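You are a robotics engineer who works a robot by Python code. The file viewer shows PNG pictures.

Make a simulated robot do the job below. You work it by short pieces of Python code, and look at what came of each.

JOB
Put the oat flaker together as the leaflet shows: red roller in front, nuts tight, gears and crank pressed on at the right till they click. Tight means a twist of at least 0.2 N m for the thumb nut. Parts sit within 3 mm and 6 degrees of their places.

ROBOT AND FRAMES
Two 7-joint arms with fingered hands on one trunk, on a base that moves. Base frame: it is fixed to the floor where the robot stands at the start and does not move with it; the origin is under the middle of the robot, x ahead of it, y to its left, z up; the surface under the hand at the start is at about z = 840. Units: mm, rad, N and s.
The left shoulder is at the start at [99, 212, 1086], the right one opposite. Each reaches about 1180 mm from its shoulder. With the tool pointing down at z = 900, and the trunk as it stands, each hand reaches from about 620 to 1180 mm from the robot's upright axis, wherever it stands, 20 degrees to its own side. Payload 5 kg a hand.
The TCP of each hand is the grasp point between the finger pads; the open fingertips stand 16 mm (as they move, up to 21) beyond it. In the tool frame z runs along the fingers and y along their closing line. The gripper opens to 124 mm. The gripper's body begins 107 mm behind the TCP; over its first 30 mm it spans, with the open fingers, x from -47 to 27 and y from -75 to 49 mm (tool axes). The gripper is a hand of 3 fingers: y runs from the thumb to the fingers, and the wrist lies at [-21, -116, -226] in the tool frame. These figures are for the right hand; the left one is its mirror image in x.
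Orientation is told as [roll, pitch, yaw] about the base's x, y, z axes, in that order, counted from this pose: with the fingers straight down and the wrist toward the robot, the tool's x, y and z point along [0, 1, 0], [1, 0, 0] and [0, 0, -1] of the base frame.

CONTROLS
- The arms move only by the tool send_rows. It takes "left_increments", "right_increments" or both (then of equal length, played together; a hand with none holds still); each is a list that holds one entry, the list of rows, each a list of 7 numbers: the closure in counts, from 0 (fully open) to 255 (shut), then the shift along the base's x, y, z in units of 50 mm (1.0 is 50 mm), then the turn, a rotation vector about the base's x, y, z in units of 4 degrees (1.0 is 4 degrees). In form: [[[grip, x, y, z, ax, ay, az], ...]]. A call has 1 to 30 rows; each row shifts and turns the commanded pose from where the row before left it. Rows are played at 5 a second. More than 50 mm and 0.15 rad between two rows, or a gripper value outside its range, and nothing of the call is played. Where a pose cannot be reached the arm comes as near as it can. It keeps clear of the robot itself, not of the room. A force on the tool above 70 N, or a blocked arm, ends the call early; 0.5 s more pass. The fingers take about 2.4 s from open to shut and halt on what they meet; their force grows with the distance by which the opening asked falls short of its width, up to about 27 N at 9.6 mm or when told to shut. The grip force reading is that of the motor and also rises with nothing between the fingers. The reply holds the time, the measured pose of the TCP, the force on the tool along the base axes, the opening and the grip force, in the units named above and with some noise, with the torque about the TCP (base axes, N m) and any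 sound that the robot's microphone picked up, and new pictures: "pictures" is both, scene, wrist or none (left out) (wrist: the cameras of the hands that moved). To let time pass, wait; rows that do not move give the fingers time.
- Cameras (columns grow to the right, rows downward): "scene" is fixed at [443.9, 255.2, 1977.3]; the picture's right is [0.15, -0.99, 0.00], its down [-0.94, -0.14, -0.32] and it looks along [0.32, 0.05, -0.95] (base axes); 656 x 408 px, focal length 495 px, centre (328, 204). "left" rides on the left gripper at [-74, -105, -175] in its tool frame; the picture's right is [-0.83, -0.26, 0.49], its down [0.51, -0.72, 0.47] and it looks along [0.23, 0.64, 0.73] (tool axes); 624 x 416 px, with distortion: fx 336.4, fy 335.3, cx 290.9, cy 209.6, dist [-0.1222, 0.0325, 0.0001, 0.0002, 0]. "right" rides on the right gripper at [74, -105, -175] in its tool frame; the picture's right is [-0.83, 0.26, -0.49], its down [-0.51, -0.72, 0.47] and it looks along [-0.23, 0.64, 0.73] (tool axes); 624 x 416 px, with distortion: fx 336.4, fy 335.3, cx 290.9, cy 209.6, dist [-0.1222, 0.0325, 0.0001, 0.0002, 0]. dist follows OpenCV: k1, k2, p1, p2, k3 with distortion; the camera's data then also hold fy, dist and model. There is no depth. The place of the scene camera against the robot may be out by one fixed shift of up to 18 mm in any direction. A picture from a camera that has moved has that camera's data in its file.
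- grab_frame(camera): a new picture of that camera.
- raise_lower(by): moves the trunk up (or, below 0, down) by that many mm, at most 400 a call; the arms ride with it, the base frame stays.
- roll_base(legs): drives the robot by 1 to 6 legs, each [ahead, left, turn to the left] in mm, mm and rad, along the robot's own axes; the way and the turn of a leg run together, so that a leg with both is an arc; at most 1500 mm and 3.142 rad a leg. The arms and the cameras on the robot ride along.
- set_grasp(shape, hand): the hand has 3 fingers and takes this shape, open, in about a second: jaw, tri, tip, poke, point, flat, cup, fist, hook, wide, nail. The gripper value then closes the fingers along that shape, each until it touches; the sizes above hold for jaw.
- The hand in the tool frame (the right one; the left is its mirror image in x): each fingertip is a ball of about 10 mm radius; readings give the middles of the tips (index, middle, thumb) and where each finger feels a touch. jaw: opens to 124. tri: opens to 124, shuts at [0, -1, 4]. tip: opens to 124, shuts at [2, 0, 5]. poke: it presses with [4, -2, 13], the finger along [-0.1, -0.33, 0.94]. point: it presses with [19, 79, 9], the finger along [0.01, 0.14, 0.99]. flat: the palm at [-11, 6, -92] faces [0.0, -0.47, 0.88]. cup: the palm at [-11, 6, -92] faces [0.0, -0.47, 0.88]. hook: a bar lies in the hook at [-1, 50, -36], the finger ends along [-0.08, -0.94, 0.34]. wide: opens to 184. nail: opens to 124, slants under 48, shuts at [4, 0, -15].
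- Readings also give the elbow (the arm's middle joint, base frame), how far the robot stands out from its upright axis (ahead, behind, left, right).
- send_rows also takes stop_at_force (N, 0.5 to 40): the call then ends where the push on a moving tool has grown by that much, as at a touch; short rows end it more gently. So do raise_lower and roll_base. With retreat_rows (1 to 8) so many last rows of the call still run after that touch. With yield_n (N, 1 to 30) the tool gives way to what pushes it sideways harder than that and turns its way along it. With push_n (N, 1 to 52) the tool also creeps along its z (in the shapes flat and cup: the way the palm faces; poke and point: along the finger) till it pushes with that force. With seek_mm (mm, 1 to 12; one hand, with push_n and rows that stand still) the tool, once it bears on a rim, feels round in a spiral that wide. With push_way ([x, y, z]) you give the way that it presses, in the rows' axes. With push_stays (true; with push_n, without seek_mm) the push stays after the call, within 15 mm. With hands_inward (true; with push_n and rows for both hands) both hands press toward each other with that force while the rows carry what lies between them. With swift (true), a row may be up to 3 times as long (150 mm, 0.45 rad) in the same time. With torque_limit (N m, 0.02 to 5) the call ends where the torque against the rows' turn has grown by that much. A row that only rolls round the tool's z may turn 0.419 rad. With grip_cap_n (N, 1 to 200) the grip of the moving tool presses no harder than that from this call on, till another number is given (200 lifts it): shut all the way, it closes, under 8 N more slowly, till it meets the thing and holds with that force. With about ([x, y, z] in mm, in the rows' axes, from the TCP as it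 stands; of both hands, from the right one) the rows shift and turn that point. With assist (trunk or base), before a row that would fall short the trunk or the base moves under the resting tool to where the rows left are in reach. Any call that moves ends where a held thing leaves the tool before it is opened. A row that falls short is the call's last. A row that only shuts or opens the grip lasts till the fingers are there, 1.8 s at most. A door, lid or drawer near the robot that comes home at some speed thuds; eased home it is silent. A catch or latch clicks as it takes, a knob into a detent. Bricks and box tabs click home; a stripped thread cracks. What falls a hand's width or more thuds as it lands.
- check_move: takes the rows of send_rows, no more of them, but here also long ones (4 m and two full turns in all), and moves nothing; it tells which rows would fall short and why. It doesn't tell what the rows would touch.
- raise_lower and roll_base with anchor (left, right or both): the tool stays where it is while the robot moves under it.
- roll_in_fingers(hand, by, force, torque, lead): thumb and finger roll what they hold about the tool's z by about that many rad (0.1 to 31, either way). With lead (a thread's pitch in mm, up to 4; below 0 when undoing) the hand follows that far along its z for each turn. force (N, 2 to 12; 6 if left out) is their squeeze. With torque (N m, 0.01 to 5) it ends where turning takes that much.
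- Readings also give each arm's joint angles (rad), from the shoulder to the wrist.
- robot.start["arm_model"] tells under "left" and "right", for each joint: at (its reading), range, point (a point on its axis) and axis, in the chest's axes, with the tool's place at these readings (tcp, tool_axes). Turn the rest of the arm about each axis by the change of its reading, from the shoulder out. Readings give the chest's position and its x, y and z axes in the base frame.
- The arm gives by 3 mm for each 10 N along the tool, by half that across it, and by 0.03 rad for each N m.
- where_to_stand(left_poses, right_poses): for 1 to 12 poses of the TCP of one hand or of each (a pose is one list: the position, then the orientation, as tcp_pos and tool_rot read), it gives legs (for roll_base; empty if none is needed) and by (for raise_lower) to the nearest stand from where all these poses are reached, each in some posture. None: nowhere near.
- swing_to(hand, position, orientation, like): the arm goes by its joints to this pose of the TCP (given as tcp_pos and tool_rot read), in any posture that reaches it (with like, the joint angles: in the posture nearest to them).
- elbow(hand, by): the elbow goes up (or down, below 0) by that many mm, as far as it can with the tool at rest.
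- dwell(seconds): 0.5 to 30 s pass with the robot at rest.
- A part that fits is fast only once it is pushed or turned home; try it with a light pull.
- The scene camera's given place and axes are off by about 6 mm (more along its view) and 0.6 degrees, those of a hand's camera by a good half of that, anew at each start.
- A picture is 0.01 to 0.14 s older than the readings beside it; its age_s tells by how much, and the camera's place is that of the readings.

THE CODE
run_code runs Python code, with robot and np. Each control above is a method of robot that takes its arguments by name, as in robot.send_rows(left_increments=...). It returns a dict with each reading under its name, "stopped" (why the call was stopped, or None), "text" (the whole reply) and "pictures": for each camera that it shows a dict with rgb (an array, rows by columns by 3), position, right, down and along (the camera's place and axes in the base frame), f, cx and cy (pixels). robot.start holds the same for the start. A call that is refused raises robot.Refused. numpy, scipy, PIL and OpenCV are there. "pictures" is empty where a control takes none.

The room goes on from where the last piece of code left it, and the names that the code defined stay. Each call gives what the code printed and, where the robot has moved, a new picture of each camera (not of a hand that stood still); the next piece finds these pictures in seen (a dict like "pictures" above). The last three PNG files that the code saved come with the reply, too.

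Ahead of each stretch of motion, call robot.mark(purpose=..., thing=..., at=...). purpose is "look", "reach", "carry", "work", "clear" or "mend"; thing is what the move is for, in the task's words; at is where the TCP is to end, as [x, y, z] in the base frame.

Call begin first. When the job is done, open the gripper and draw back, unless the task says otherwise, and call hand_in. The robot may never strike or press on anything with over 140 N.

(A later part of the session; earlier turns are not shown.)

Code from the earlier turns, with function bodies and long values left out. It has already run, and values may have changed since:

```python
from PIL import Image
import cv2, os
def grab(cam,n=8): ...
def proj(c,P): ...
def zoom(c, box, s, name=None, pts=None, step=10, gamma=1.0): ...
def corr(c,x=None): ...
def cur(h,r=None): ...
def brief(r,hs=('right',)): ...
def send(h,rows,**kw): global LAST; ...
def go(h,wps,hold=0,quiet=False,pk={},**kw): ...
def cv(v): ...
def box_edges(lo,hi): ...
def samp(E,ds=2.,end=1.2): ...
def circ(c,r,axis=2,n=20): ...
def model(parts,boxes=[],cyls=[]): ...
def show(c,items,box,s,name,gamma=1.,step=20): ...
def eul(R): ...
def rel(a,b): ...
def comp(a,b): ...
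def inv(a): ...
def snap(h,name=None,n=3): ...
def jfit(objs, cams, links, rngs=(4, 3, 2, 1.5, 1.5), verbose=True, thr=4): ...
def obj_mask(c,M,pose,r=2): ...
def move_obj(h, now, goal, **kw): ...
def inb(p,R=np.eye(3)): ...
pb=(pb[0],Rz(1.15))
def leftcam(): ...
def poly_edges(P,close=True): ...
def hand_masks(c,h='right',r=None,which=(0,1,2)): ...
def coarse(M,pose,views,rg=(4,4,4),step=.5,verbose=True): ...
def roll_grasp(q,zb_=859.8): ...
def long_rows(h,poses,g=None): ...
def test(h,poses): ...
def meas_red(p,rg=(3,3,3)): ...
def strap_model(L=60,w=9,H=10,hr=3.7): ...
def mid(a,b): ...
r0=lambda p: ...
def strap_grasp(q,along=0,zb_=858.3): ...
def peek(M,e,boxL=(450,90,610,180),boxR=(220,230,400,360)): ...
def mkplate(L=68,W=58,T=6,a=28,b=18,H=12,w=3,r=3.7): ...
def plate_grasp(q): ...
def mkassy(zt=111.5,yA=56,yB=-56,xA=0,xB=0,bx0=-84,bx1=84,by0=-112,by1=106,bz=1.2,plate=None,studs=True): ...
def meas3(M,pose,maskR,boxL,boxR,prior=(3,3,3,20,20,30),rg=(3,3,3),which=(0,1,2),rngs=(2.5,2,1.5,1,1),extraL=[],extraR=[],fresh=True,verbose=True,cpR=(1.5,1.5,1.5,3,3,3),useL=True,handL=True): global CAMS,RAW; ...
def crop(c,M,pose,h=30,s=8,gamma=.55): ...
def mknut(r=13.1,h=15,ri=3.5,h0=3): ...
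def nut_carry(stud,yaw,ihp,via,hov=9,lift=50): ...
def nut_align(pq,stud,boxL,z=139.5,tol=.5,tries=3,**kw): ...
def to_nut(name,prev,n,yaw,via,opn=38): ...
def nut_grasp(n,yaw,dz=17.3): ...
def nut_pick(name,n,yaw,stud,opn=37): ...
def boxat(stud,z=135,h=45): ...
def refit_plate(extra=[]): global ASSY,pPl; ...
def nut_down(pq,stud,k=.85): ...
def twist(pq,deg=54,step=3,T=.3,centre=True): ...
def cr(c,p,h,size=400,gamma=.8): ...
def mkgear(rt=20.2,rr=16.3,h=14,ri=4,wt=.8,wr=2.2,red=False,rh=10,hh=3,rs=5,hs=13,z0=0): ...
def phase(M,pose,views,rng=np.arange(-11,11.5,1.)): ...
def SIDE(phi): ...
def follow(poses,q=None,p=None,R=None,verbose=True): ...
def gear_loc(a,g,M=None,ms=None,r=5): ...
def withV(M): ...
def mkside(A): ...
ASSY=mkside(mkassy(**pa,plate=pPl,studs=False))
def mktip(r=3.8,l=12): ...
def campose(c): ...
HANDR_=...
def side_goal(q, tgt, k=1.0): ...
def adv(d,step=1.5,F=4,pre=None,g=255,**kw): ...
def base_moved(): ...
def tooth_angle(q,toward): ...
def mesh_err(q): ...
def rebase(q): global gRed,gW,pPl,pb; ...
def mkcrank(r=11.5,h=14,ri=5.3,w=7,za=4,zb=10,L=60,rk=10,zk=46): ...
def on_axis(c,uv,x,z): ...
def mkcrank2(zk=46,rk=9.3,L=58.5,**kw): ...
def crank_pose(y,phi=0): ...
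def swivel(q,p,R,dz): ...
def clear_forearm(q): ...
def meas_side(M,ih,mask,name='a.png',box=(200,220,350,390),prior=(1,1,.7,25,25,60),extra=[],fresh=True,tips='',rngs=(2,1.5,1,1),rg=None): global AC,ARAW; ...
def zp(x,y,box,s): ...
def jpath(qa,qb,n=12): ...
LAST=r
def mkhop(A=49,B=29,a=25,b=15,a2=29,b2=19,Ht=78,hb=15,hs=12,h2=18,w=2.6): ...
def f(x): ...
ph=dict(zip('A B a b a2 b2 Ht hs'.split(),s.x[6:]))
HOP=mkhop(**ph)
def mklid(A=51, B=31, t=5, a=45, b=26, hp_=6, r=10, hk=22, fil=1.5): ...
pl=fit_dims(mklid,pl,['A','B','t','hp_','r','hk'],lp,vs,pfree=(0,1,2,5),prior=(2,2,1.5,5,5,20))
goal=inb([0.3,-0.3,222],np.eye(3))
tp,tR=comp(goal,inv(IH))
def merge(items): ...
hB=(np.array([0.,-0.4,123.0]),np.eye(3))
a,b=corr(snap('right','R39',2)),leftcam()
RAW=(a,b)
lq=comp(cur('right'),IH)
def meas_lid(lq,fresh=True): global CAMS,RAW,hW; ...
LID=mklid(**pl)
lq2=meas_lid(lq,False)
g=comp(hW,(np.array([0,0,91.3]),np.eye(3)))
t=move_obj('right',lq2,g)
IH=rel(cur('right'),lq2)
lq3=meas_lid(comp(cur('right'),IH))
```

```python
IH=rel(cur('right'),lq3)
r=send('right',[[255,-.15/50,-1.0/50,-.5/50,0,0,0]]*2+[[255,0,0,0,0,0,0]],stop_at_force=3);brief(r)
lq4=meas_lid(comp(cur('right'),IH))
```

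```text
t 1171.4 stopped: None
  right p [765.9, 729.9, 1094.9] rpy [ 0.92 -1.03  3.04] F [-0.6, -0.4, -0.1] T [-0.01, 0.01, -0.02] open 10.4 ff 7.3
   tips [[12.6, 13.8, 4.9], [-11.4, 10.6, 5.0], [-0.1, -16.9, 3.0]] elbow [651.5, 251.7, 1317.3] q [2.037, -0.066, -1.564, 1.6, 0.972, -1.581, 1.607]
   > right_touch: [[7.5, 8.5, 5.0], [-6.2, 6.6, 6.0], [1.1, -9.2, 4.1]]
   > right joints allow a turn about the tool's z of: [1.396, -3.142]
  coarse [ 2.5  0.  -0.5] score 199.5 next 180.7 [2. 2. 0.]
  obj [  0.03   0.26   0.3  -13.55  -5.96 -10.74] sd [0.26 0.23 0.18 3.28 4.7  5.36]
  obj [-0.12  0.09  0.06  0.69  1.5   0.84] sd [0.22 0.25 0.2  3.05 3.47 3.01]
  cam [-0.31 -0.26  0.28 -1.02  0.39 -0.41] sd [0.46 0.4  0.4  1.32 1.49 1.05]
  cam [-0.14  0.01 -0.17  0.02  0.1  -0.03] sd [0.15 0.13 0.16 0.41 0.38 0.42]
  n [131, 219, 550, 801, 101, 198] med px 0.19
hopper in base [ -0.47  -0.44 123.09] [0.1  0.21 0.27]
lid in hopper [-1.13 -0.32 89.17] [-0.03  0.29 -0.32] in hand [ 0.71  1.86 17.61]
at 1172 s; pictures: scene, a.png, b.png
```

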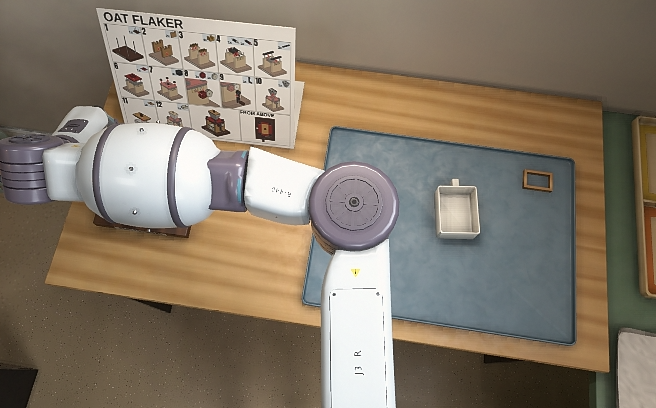

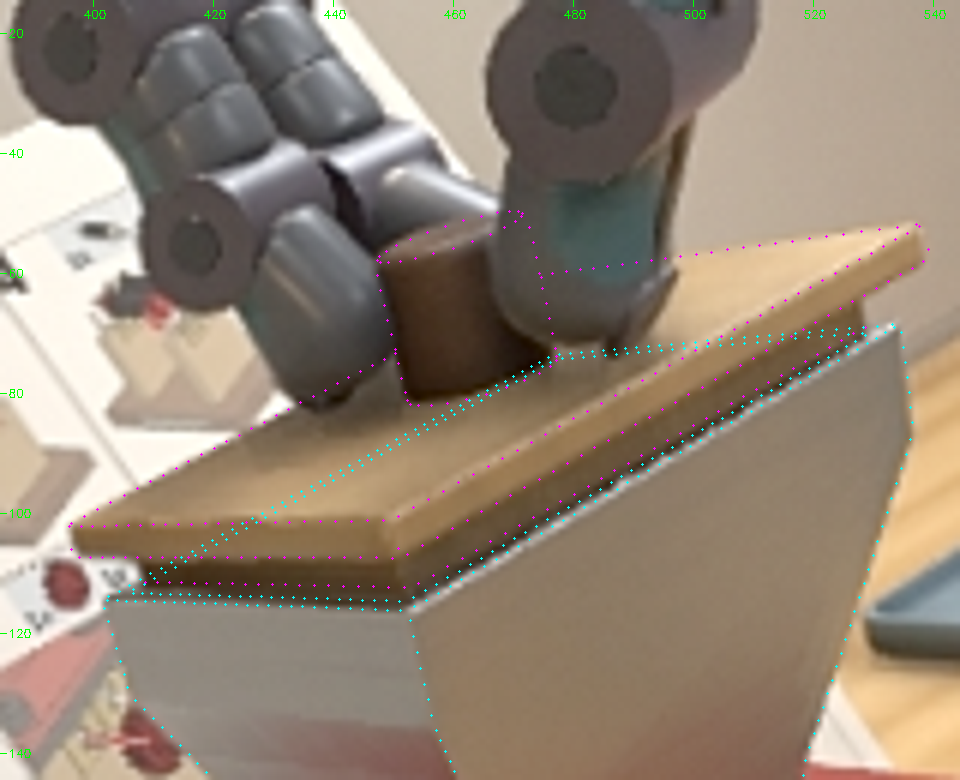

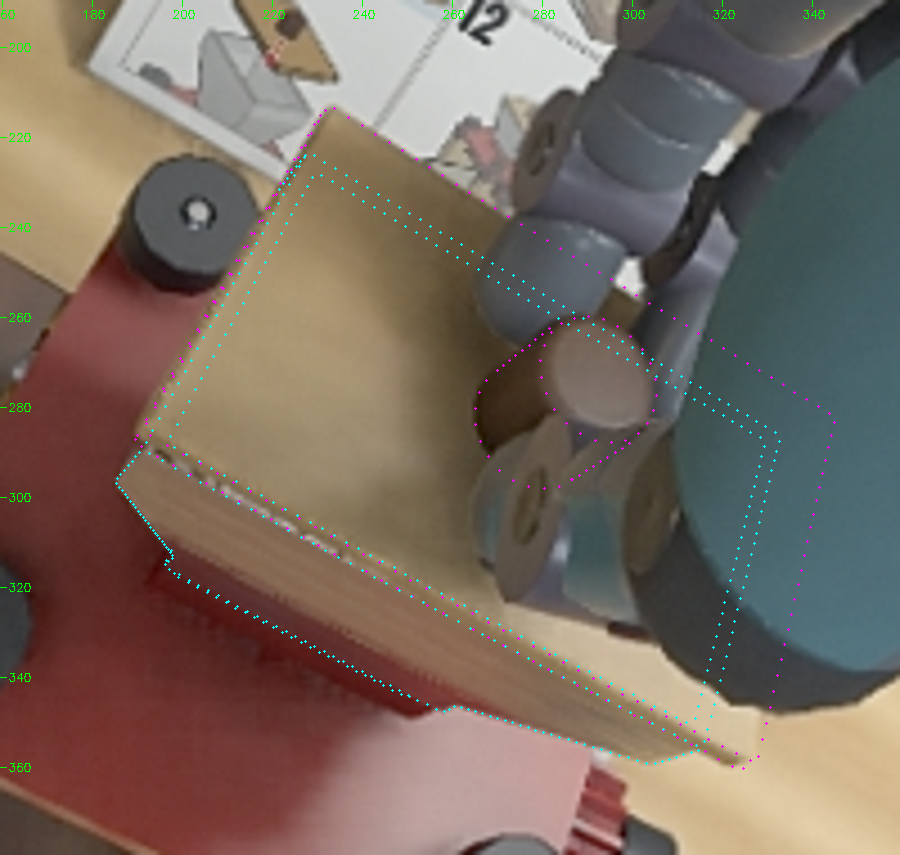

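```python
IH=rel(cur('right'),lq4)
rows=[[255,1.0/50,.3/50,0,0,0,0],[255,0,0,-1/50,0,0,0]]+[[255,0,0,-2.2/50,0,0,0]]*5
r=send('right',rows,stop_at_force=3.5);brief(r);e=comp(cur('right'),IH);print(rel(hW,e)[0])
lq5=meas_lid(e)
```

```text
t 1175.6 stopped: stopped in row 5 (right hand): the force on the tool changed by as much as was asked; the commanded pose now lies on the row's line, as far along as the tool got
  right p [768.3, 730.0, 1094.4] rpy [ 0.86 -1.03  3.04] F [-0.8, 0.5, 0.9] T [0.0, 0.01, 0.0] open 9.6 ff 10.6
   tips [[12.2, 14.3, 5.3], [-11.6, 9.9, 4.8], [-0.1, -16.9, 3.0]] elbow [652.0, 259.6, 1315.7] q [2.033, -0.068, -1.562, 1.597, 0.97, -1.583, 1.604]
   > right_touch: [[7.1, 8.1, 4.9], [-5.9, 5.2, 5.6], [1.6, -10.2, 3.7]]
   > right joints allow a turn about the tool's z of: [1.396, -3.142]
   > stopped in row 5 (right hand): the force on the tool changed by as much as was asked; the commanded pose now lies on the row's line, as far along as the tool got
[ 1.27 -0.28 88.68]
  coarse [-2.5  1.   0.5] score 199.9 next 193.2 [-1.  0.  0.]
  obj [  0.32  -0.38   0.13  -0.01 -10.44  12.05] sd [0.26 0.23 0.18 3.36 4.87 5.5 ]
  obj [-0.21  0.1   0.12 -0.16  2.41  0.75] sd [0.19 0.24 0.18 2.81 3.05 2.89]
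  cam [-0.26 -0.25  0.26 -0.98  0.17 -0.51] sd [0.46 0.39 0.41 1.3  1.49 1.04]
  cam [-0.13 -0.   -0.17  0.05  0.08 -0.02] sd [0.15 0.13 0.17 0.41 0.38 0.43]
  n [130, 211, 534, 783, 115, 224] med px 0.19
hopper in base [ -0.8   -0.46 123.33] [0.08 0.38 0.42]
lid in hopper [-0.84  0.36 89.06] [-0.08 -0.49  0.22] in hand [ 1.45 -0.27 16.95]
at 1176 s; pictures: scene, a.png, b.png
```

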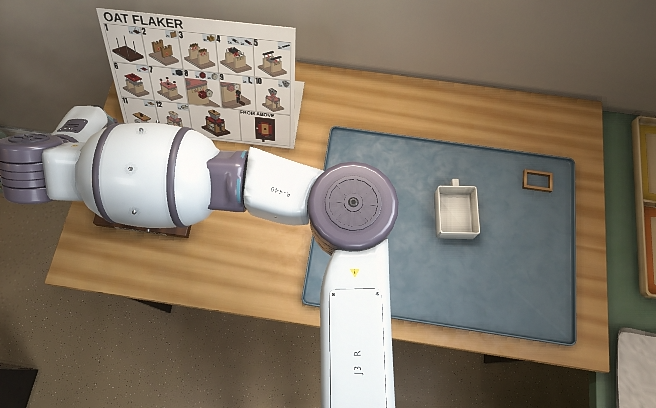

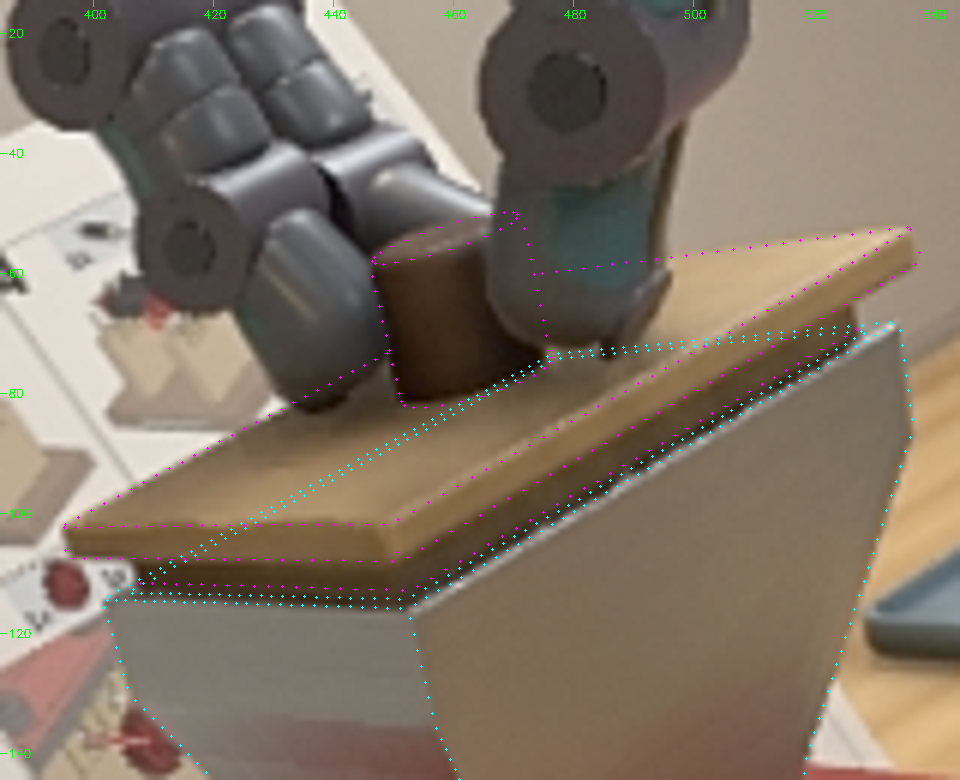

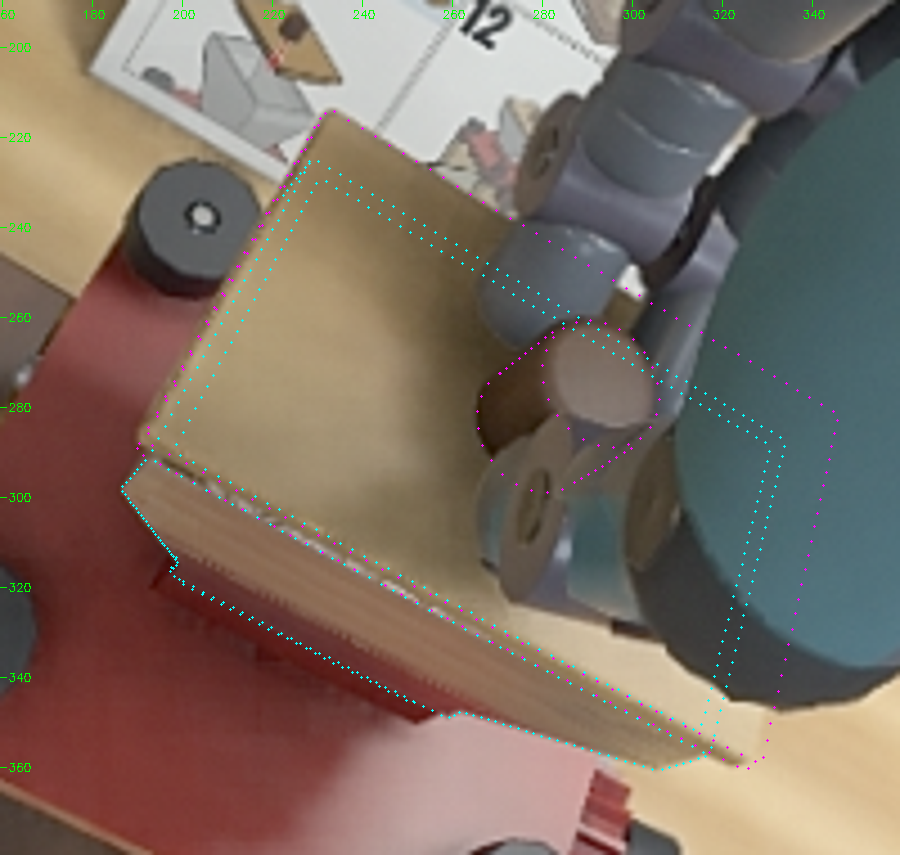

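```python
bb=grab('left',4);d=dict(CAMS[1]);d['rgb']=bb['rgb']
zoom(d,(392,92,472,128),13,'a.png',gamma=.7,step=5);zoom(d,(480,48,545,104),14,'b.png',gamma=.7,step=5)
zoom(cv('S2'),(100,130,180,200),8)
print(pl,ph)
```

```text
{'A': np.float64(50.253399060066954), 'B': np.float64(30.90790548149212), 't': np.float64(4.678195107348748), 'a': 44.5, 'b': 25.5, 'hp_': 6.3, 'r': np.float64(9.842820726485234), 'hk': np.float64(20.447291328811918)} {'A': np.float64(47.99489927224686), 'B': np.float64(28.842407942673447), 'a': np.float64(25.549815662707214), 'b': np.float64(15.148435869850754), 'a2': np.float64(29.317695394867293), 'b2': np.float64(18.62207472424382), 'Ht': np.float64(76.93586533823836), 'hs': np.float64(11.22934962464238)}
at 1179 s; pictures: a.png, b.png
```

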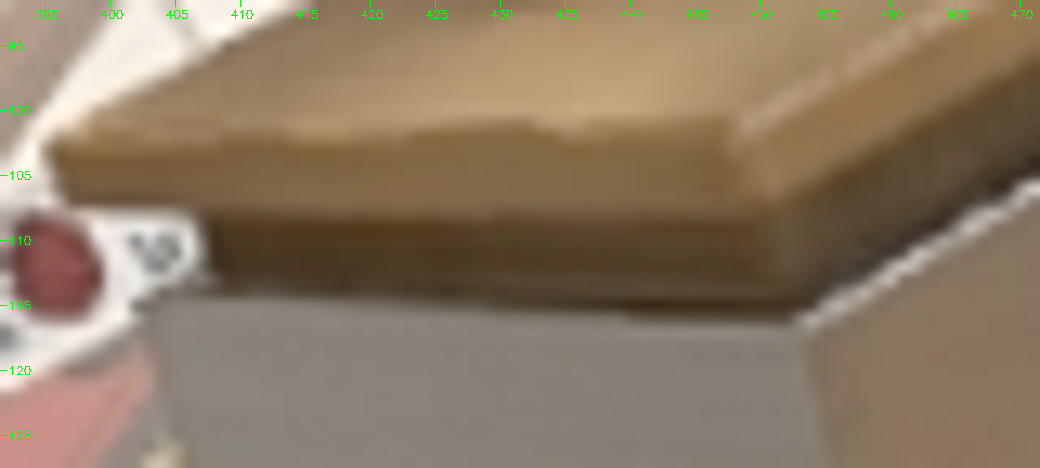

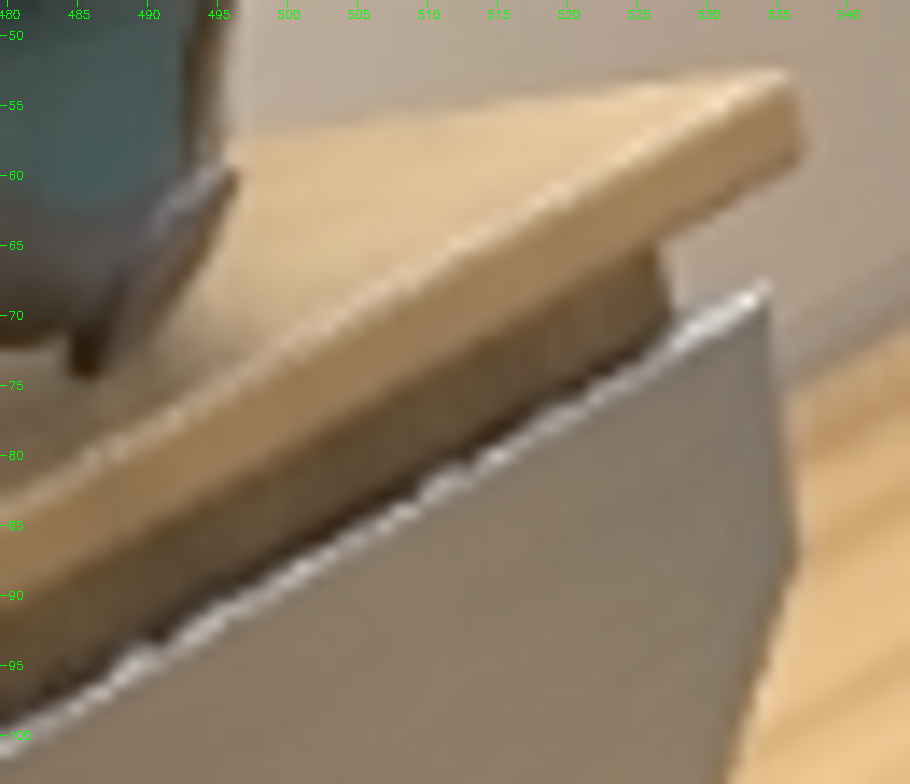

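```python
aa=corr(snap('right',None,4));A_=dict(CAMS[0]);A_['rgb']=aa['rgb'];B_=d
def mklid2(A=50,B=31,t=5,a=44.5,b=25.5,hp_=7,r=10,hk=20,fil=1.5):
    E=box_edges((-B,-A,-t),(B,A,0));E+=poly_edges([(-b,-a,-t-hp_),(b,-a,-t-hp_),(b,a,-t-hp_),(-b,a,-t-hp_)])
    E+=[(np.array([i*b,j*a,-t-hp_]),np.array([i*b,j*a,-t])) for i in (-1,1) for j in (-1,1)]
    return model([samp(E,1.5,.6),circ((0,0,0),r,n=24),circ((0,0,hk-fil/2),r-fil/3,n=24)],boxes=[((-B,-A,-t),(B,A,0)),((-b,-a,-t-hp_),(b,a,-t))],cyls=[(np.zeros(3),r,2,0,hk-fil)])
LID=mklid2(A=49.8,B=30.8,r=9.85)
RAW=(A_,B_);lq6=meas_lid(lq5,False)
show(CAMS[1],[(LID,lq6),(HOP,hW)],(392,92,472,128),13,'a.png',.7);show(CAMS[1],[(LID,lq6),(HOP,hW)],(480,48,545,104),14,'b.png',.7)
show(CAMS[0],[(LID,lq6),(HOP,hW)],(180,205,335,370),6,'c.png',.7)
```

```text
coarse [0.  0.5 0. ] score 363.0 next 332.2 [ 1.5  0.  -1. ]
  obj [-0.18 -0.02  0.38  0.92  1.9   0.48] sd [0.22 0.2  0.16 2.6  3.98 4.15]
  obj [-0.11  0.01  0.02 -0.6   1.42  0.69] sd [0.22 0.27 0.22 3.67 3.6  2.93]
  cam [-0.21 -0.11  0.22 -0.53  0.16 -0.41] sd [0.46 0.37 0.38 1.27 1.48 1.01]
  cam [-0.12  0.01 -0.13  0.03  0.1   0.  ] sd [0.15 0.13 0.16 0.41 0.38 0.42]
  n [216, 345, 542, 788, 102, 153] med px 0.19
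hopper in base [ -0.55  -0.59 123.03] [-0.03  0.14  0.44]
lid in hopper [-0.89  0.81 89.74] [ 0.08 -0.14  0.23] in hand [ 1.94 -0.42 16.58]
at 1182 s; pictures: a.png, b.png, c.png
```

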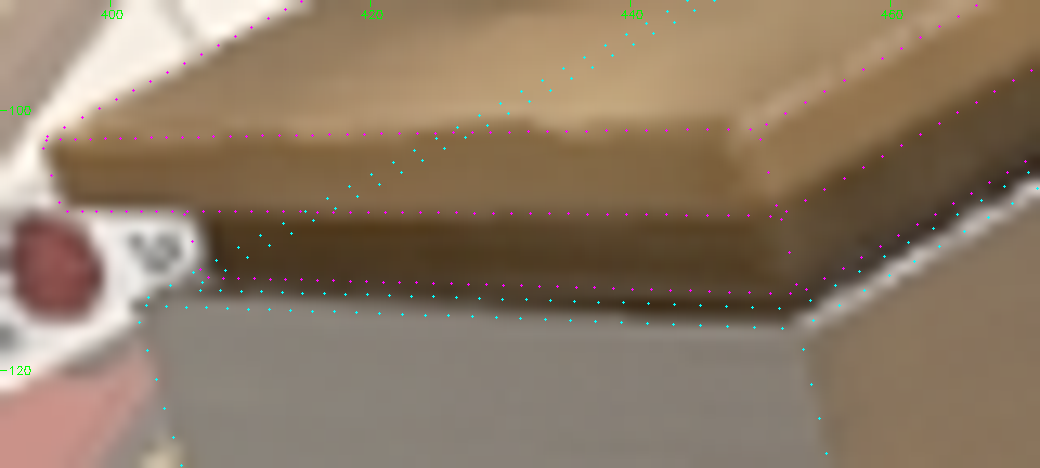

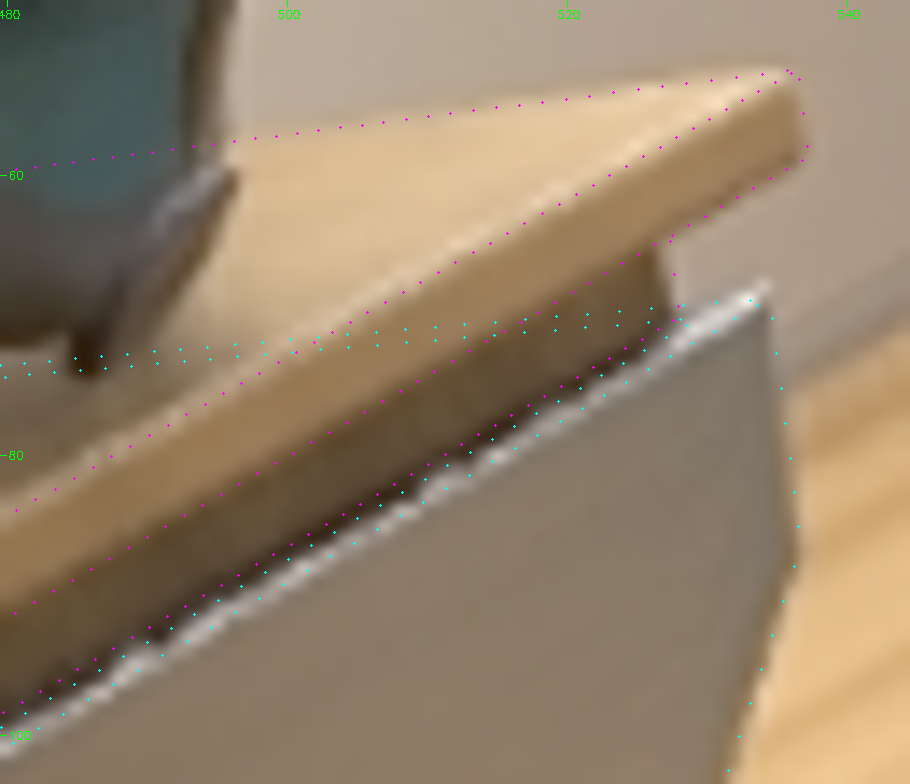

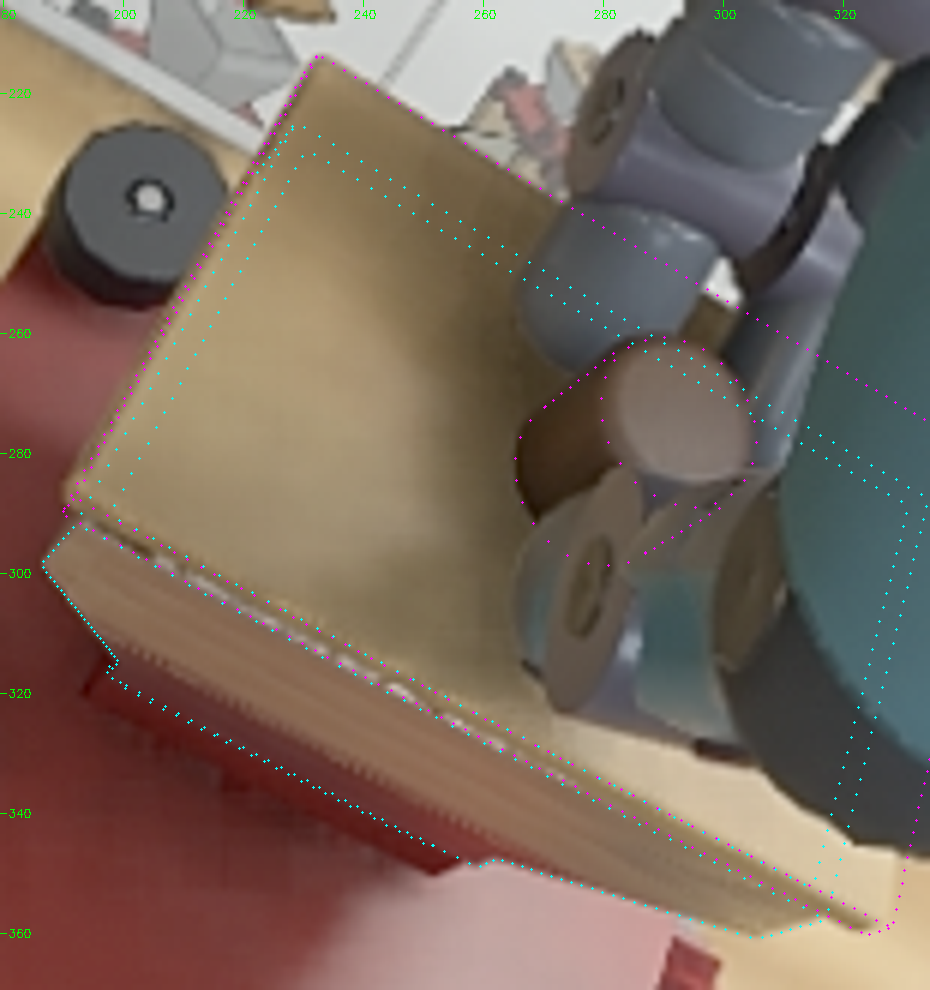

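```python
from scipy.ndimage import map_coordinates
def strip(c,pose,fn,us,vs):
    G=np.array([[fn(u,v) for u in us] for v in vs],float);uv=proj(c,pose[0]+G@pose[1].T)
    return np.stack([map_coordinates(c['rgb'][...,k].astype(float),[uv[...,1],uv[...,0]],order=3) for k in range(3)],-1)
def showstrip(c,pose,fn,us,vs,name,sx=None):
    im=strip(c,pose,fn,us,vs);im=(255*(np.clip(im,0,255)/255)**.7).astype(np.uint8).copy()
    for k,u in enumerate(us):
        if abs(u/2-round(u/2))<1e-3: cv2.line(im,(k,0),(k,8),(0,255,0),1);cv2.putText(im,str(int(round(u))),(k-10,22),0,.4,(0,255,0),1)
    for k,v in enumerate(vs):
        if abs(v/2-round(v/2))<1e-3: cv2.line(im,(0,k),(8,k),(0,255,0),1);cv2.putText(im,str(int(round(v))),(10,k+4),0,.4,(0,255,0),1)
    Image.fromarray(im).save(name)
# right camera, rectified on the plane of the lid's top (z=89) in the hopper's frame
showstrip(CAMS[0],hW,lambda u,v:(v,u,89.),np.arange(56,-56,-.125),np.arange(38,-52,-.125),'a.png')
print(rel(hW,(CAMS[0]['position'],np.eye(3)))[0],rel(hW,(CAMS[1]['position'],np.eye(3)))[0])
```

```text
[-112.1    65.88  280.18] [-214.41  225.21  161.64]
at 1182 s; pictures: a.png
```

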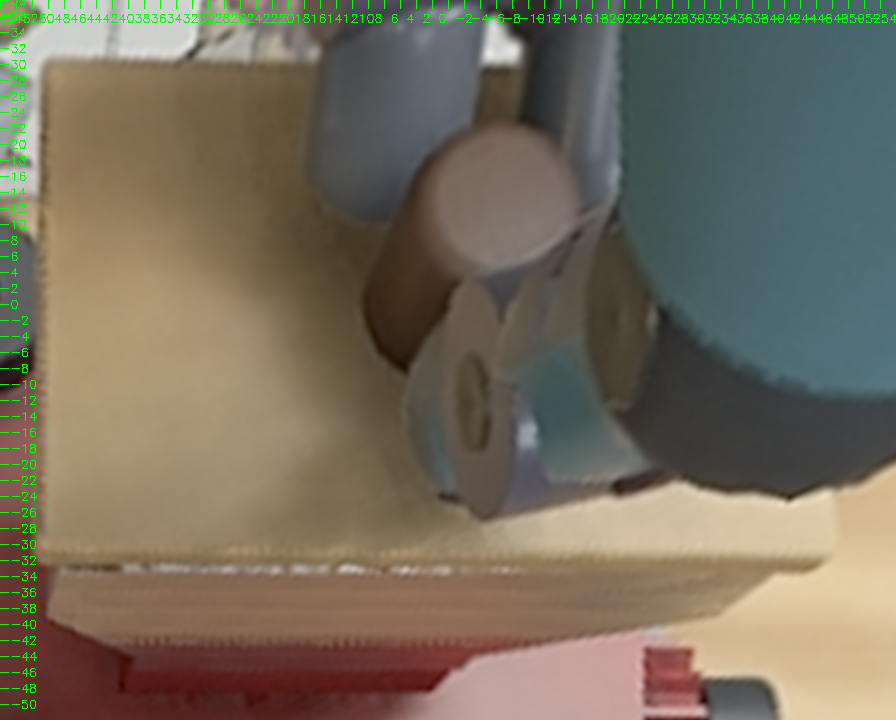

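```python
robot.mark(purpose='mend',thing='lid',at=(cur('right')[0]+[0,-1.3,-7]).tolist())
IH=rel(cur('right'),lq6)
rows=[[255,.1/50,-.7/50,1.2/50,0,0,0],[255,.1/50,-.7/50,0,0,0,0],[255,0,0,0,0,0,0]]+[[255,0,0,-2.1/50,0,0,0]]*6
r=send('right',rows,stop_at_force=3.5);brief(r);e=comp(cur('right'),IH);print(rel(hW,e)[0])
lq7=meas_lid(e)
```

```text
t 1183.5 stopped: stopped in row 5 (right hand): the force on the tool changed by as much as was asked; the commanded pose now lies on the row's line, as far along as the tool got
  right p [767.9, 729.4, 1095.0] rpy [ 0.86 -0.92  3.04] F [0.8, 0.9, 0.9] T [-0.02, 0.02, 0.03] open 9.7 ff 8.3
   tips [[12.2, 14.3, 5.3], [-11.8, 11.0, 5.7], [-0.1, -16.9, 3.0]] elbow [653.6, 254.0, 1315.0] q [2.033, -0.065, -1.56, 1.6, 0.969, -1.583, 1.602]
   > right_touch: [[7.2, 7.6, 4.0], [-5.3, 6.2, 5.1], [1.3, -10.2, 4.9]]
   > right joints allow a turn about the tool's z of: [1.396, -3.142]
   > stopped in row 5 (right hand): the force on the tool changed by as much as was asked; the commanded pose now lies on the row's line, as far along as the tool got
[-1.34  0.22 90.34]
  coarse [ 1.  -1.  -1.5] score 368.1 next 341.1 [ 2.5 -2.  -2. ]
  obj [-0.33 -0.17  0.46 -2.89 -5.21  1.82] sd [0.21 0.19 0.16 2.6  3.79 4.12]
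  obj [-0.14  0.14 -0.    1.04 -0.01  1.01] sd [0.21 0.24 0.2  2.96 3.42 2.93]
  cam [-0.36  0.05  0.53 -0.54  0.21 -0.26] sd [0.46 0.37 0.39 1.29 1.48 1.02]
  cam [-0.16 -0.01 -0.19  0.04  0.1  -0.07] sd [0.15 0.13 0.17 0.41 0.38 0.42]
  n [214, 359, 548, 794, 117, 183] med px 0.19
hopper in base [ -0.74  -0.38 123.24] [0.14 0.25 0.42]
lid in hopper [-0.65 -0.91 89.11] [-0.26 -0.42  0.35] in hand [ 0.73  0.17 17.61]
at 1184 s; pictures: scene, a.png, b.png
```

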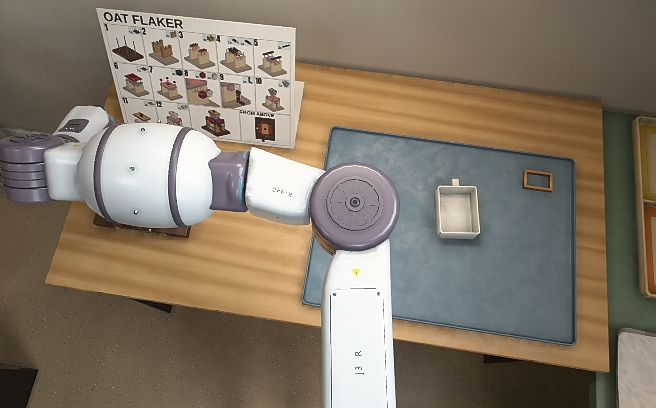

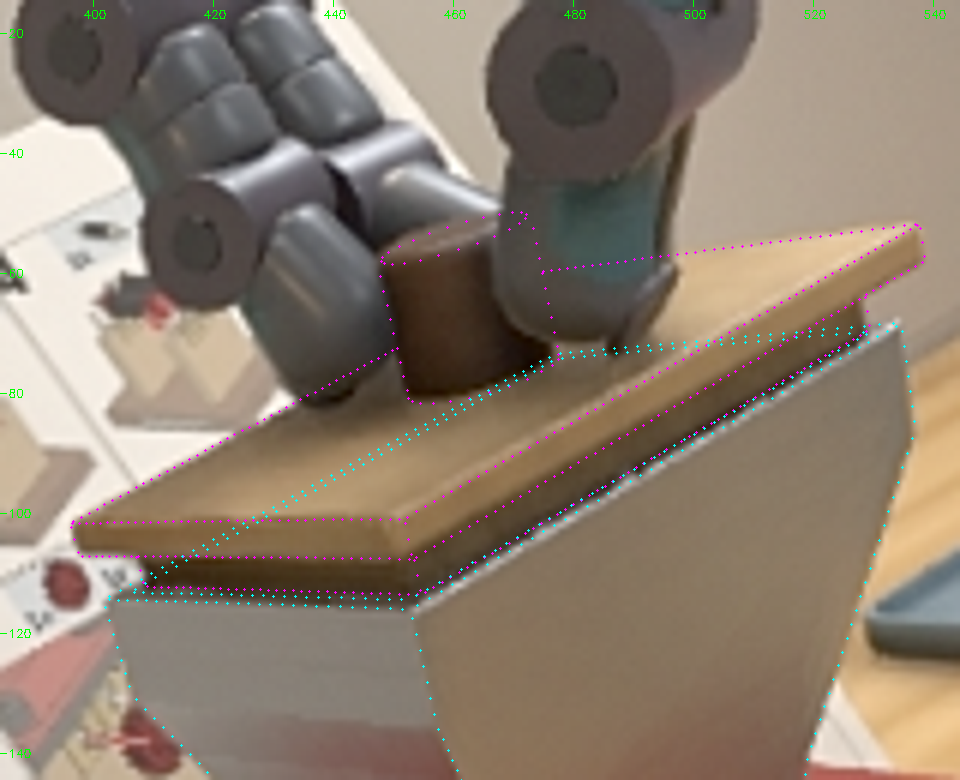

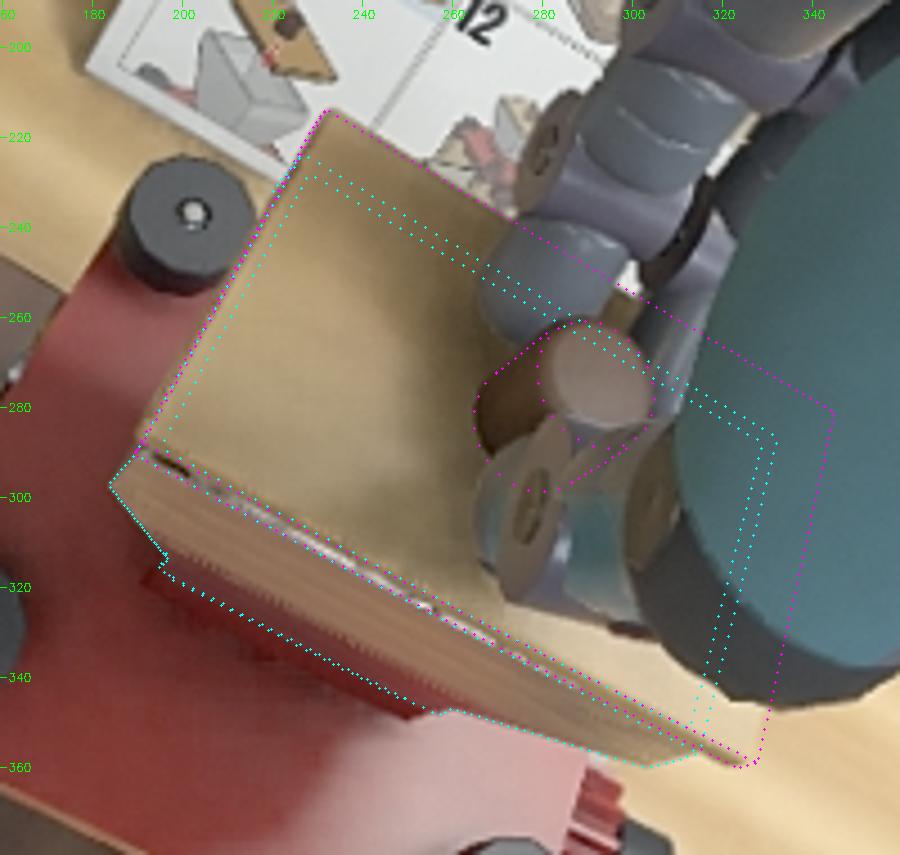

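```python
aa=corr(snap('right',None,4));A_=dict(CAMS[0]);A_['rgb']=aa['rgb'];bb=grab('left',4);B_=dict(CAMS[1]);B_['rgb']=bb['rgb']
showstrip(A_,hW,lambda u,v:(v,u,89.),np.arange(56,-56,-.125),np.arange(38,-52,-.125),'a.png')
print(rel(hW,(CAMS[0]['position'],np.eye(3)))[0])
zoom(B_,(392,92,472,128),13,'b.png',gamma=.7,step=5);zoom(B_,(480,48,545,104),14,'c.png',gamma=.7,step=5);
```

```text
[-112.33   64.34  279.55]
at 1188 s; pictures: a.png, b.png, c.png
```

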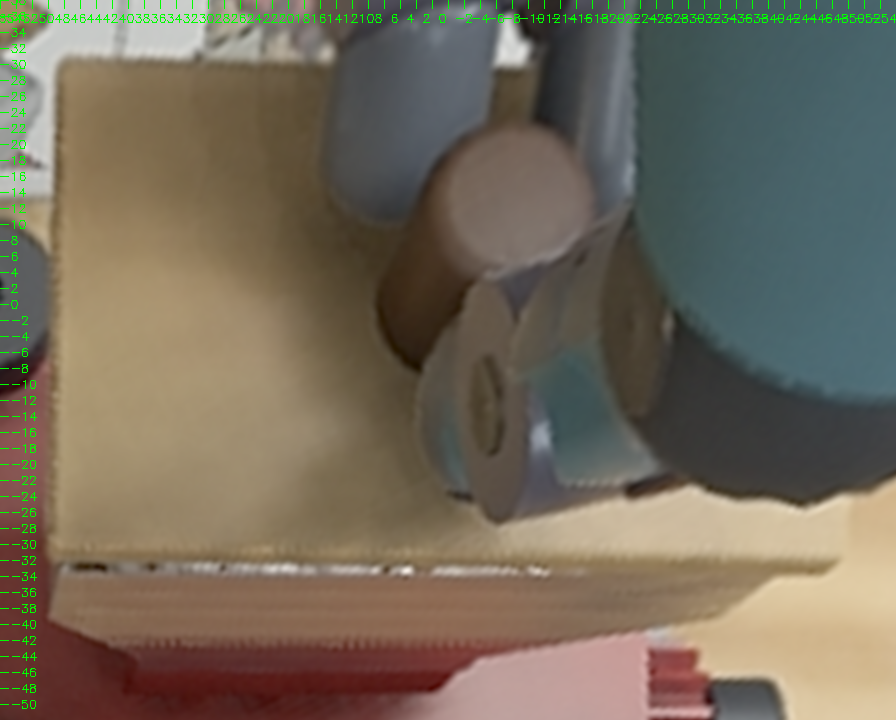

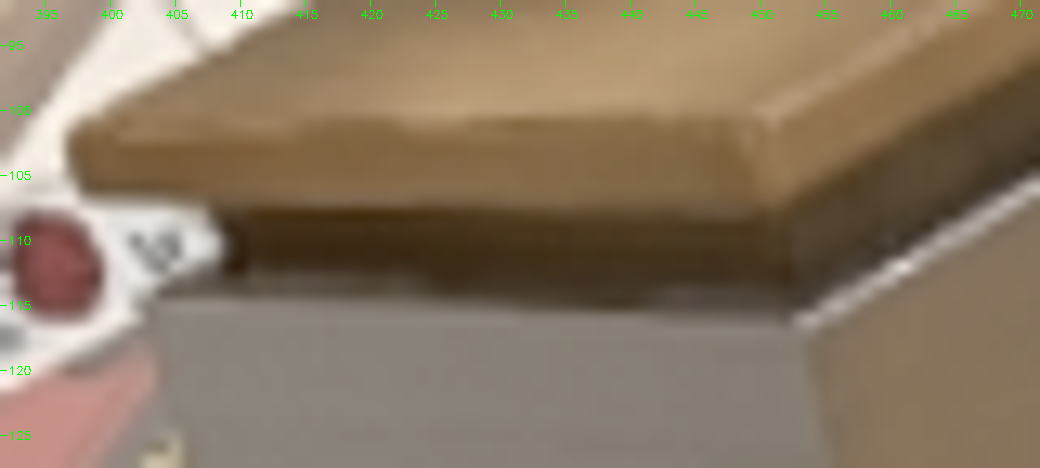

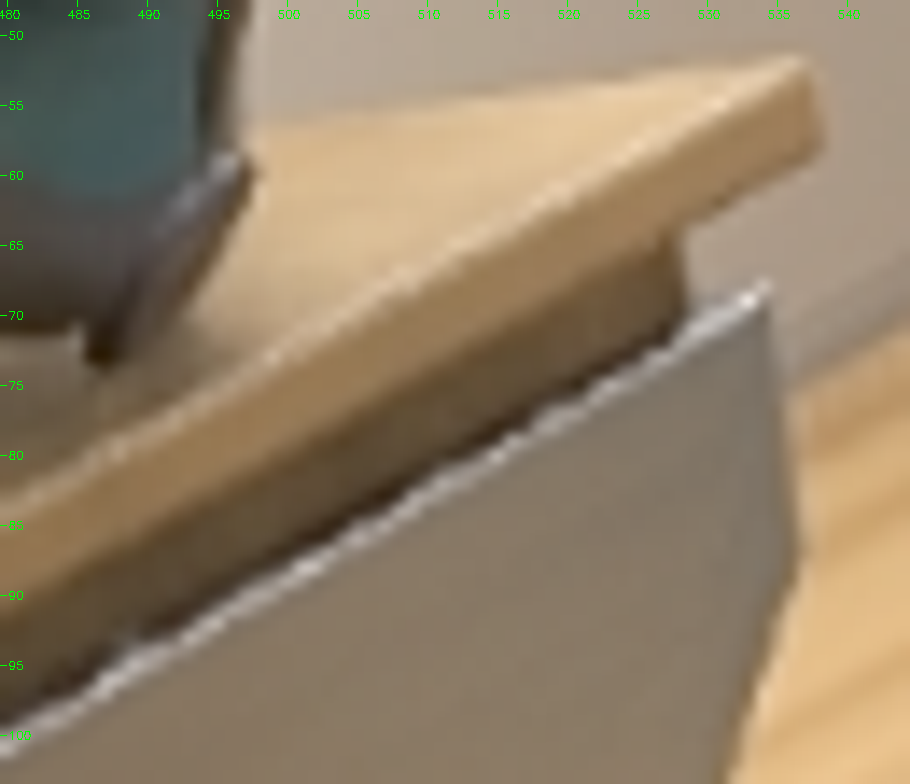

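```python
def meanT(n=4):
    global LAST
    T=[];F=[]
    for i in range(n):
        r=robot.dwell(seconds=.5);LAST=r;T.append(r['right_wrist_torque']);F.append(r.get('right_mean force',r['right_force']))
    print('F',np.mean(F,0).round(2),'T',np.mean(T,0).round(3),'sd',np.std(T,0).round(3));return np.mean(F,0),np.mean(T,0)
F0,T0=meanT(3)
r=send('right',[[255,0,0,0,0,0,0]]*3,push_n=3.5,push_stays=True);brief(r)
F1,T1=meanT(3);dF=F1-F0;dT=T1-T0;print('contact at x,y',-dT[1]/dF[2]*1000,dT[0]/dF[2]*1000)
lq8=meas_lid(lq7)
```

```text
F [-0.05  0.3   0.77] T [0.01 0.03 0.01] sd [0.03 0.03 0.01]
t 1193.0 stopped: None
  right p [766.9, 730.2, 1093.2] rpy [ 0.97 -0.92  3.04] F [-0.1, 0.6, 3.1] T [-0.01, 0.07, 0.01] open 9.9 ff 9.8
   tips [[12.2, 14.3, 5.3], [-11.8, 11.0, 5.7], [-0.4, -17.3, 3.7]] elbow [649.4, 255.1, 1312.9] q [2.03, -0.065, -1.56, 1.6, 0.969, -1.583, 1.602]
   > left_mean force: [-0.04, -0.22, -0.16]
   > right_mean force: [0.03, 0.2, 2.26]
   > right_still pressing with: 3.5
   > right_touch: [[6.2, 9.1, 5.4], [-5.7, 5.4, 5.0], [2.4, -13.0, 8.2]]
   > right joints allow a turn about the tool's z of: [1.396, -3.142]
F [0.07 0.31 2.62] T [-0.02  0.09 -0.01] sd [0.01 0.02 0.01]
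contact at x,y -30.63063063063063 -16.216216216216214
  coarse [-0.5  0.5 -0.5] score 350.0 next 338.6 [ 1.  -0.5 -1. ]
  obj [-0.08 -0.51 -0.24 -2.17 20.6   8.04] sd [0.22 0.2  0.16 2.61 4.   4.03]
  obj [-0.09  0.11  0.12  0.55 -0.87  0.77] sd [0.21 0.25 0.2  3.05 3.44 2.95]
  cam [-0.21 -0.03  0.34 -0.52  0.05 -0.08] sd [0.46 0.37 0.4  1.29 1.48 1.02]
  cam [-0.15 -0.   -0.2   0.06  0.14 -0.03] sd [0.15 0.13 0.17 0.41 0.38 0.42]
  n [202, 350, 555, 791, 114, 183] med px 0.2
hopper in base [ -0.67  -0.38 123.25] [ 0.15 -0.25  0.42]
lid in hopper [-0.53 -0.9  88.36] [-0.36  1.26  0.82] in hand [-0.27  0.57 16.24]
at 1196 s; pictures: scene, a.png, b.png
```

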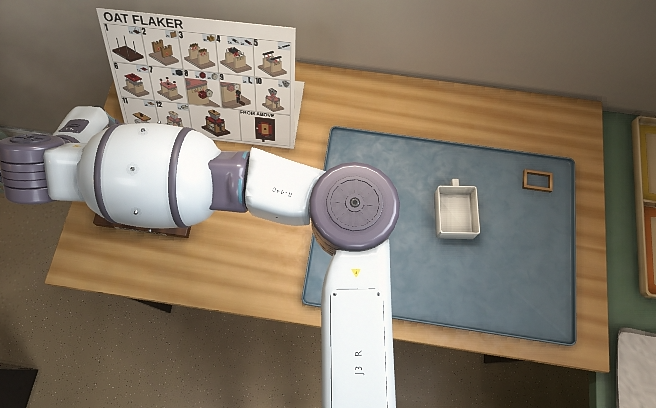

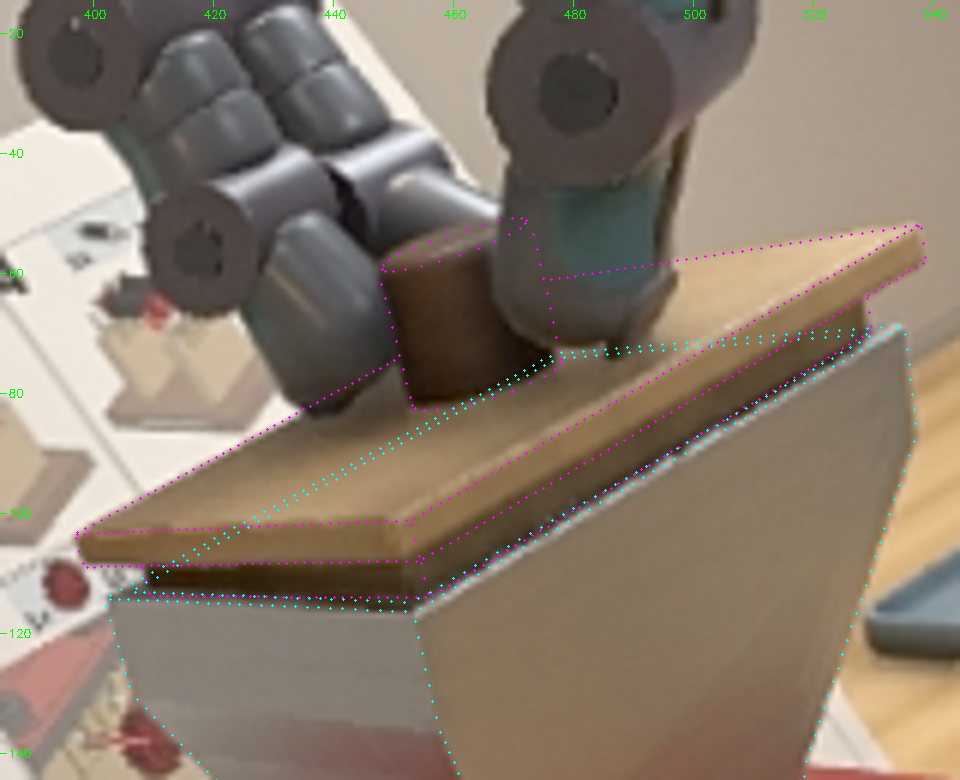

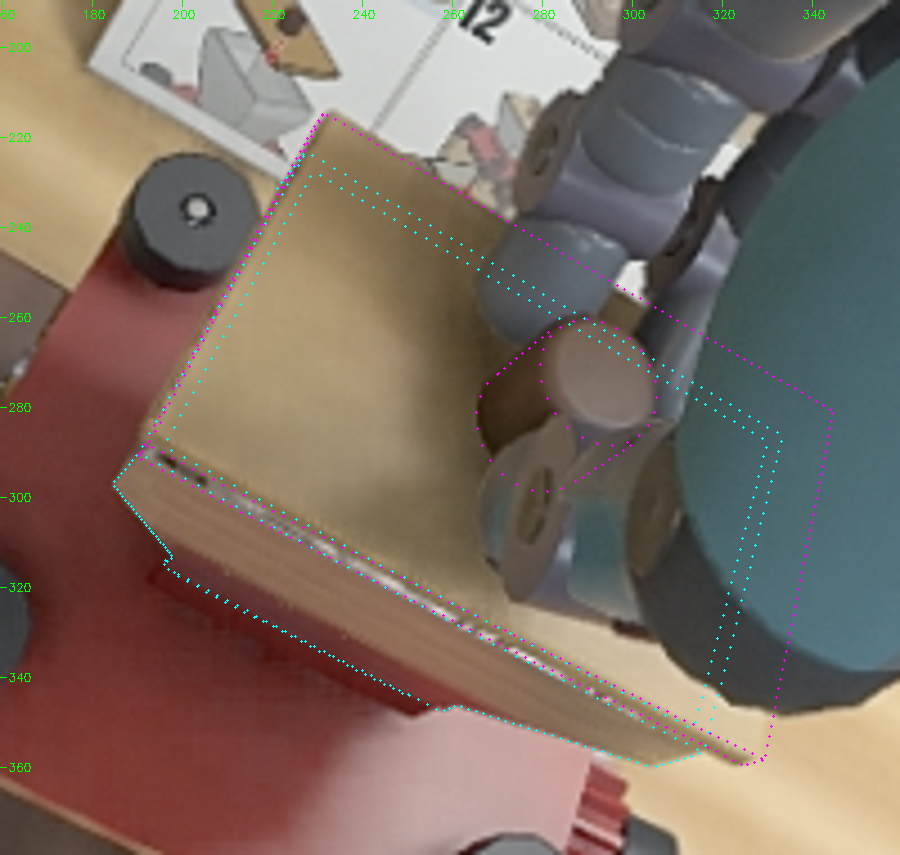

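```python
IH=rel(cur('right'),lq8)
r=send('right',[[255,.55/50,.1/50,0,0,0,-.15/4]]*4+[[255,0,0,0,0,0,0]]*5,push_n=2);brief(r)
lq9=meas_lid(comp(cur('right'),IH))
```

```text
t 1199.9 stopped: None
  right p [769.5, 729.3, 1090.5] rpy [ 0.74 -0.97  2.46] F [0.2, 0.5, -0.4] T [0.0, 0.01, 0.0] open 9.4 ff 7.0
   tips [[12.5, 13.1, 4.5], [-13.6, 10.9, 4.6], [-0.6, -19.2, 2.8]] elbow [652.5, 257.3, 1308.0] q [2.025, -0.068, -1.562, 1.593, 0.963, -1.587, 1.607]
   > left_mean force: [0.17, 0.07, 0.09]
   > right_mean force: [-0.1, 0.22, -0.44]
   > right_touch: [[6.7, 7.9, 5.1], [-7.0, 5.4, 5.0], [-0.3, -9.3, 3.9]]
   > right joints allow a turn about the tool's z of: [1.396, -3.142]
  coarse [ 0.5  1.5 -2. ] score 292.2 next 277.6 [ 2.5  1.  -2.5]
  obj [  0.57  -0.16  -0.38 -17.25 -24.41   7.43] sd [0.27 0.2  0.18 3.12 4.28 4.61]
  obj [-0.1  -0.   -0.   -0.85  1.43 -0.33] sd [0.22 0.28 0.23 3.79 3.58 2.94]
  cam [-0.14  0.02  0.12 -0.2   0.27  0.25] sd [0.45 0.39 0.39 1.33 1.48 1.04]
  cam [-0.14  0.01 -0.15 -0.04  0.11 -0.09] sd [0.15 0.13 0.17 0.41 0.38 0.43]
  n [168, 276, 511, 804, 116, 148] med px 0.2
hopper in base [ -0.23  -0.42 122.96] [-0.11  0.22  0.01]
lid in hopper [ 2.01 -1.09 83.87] [-1.18 -0.65  1.08] in hand [ 0.99  1.65 18.65]
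at 1201 s; pictures: scene, right, a.png, b.png
```

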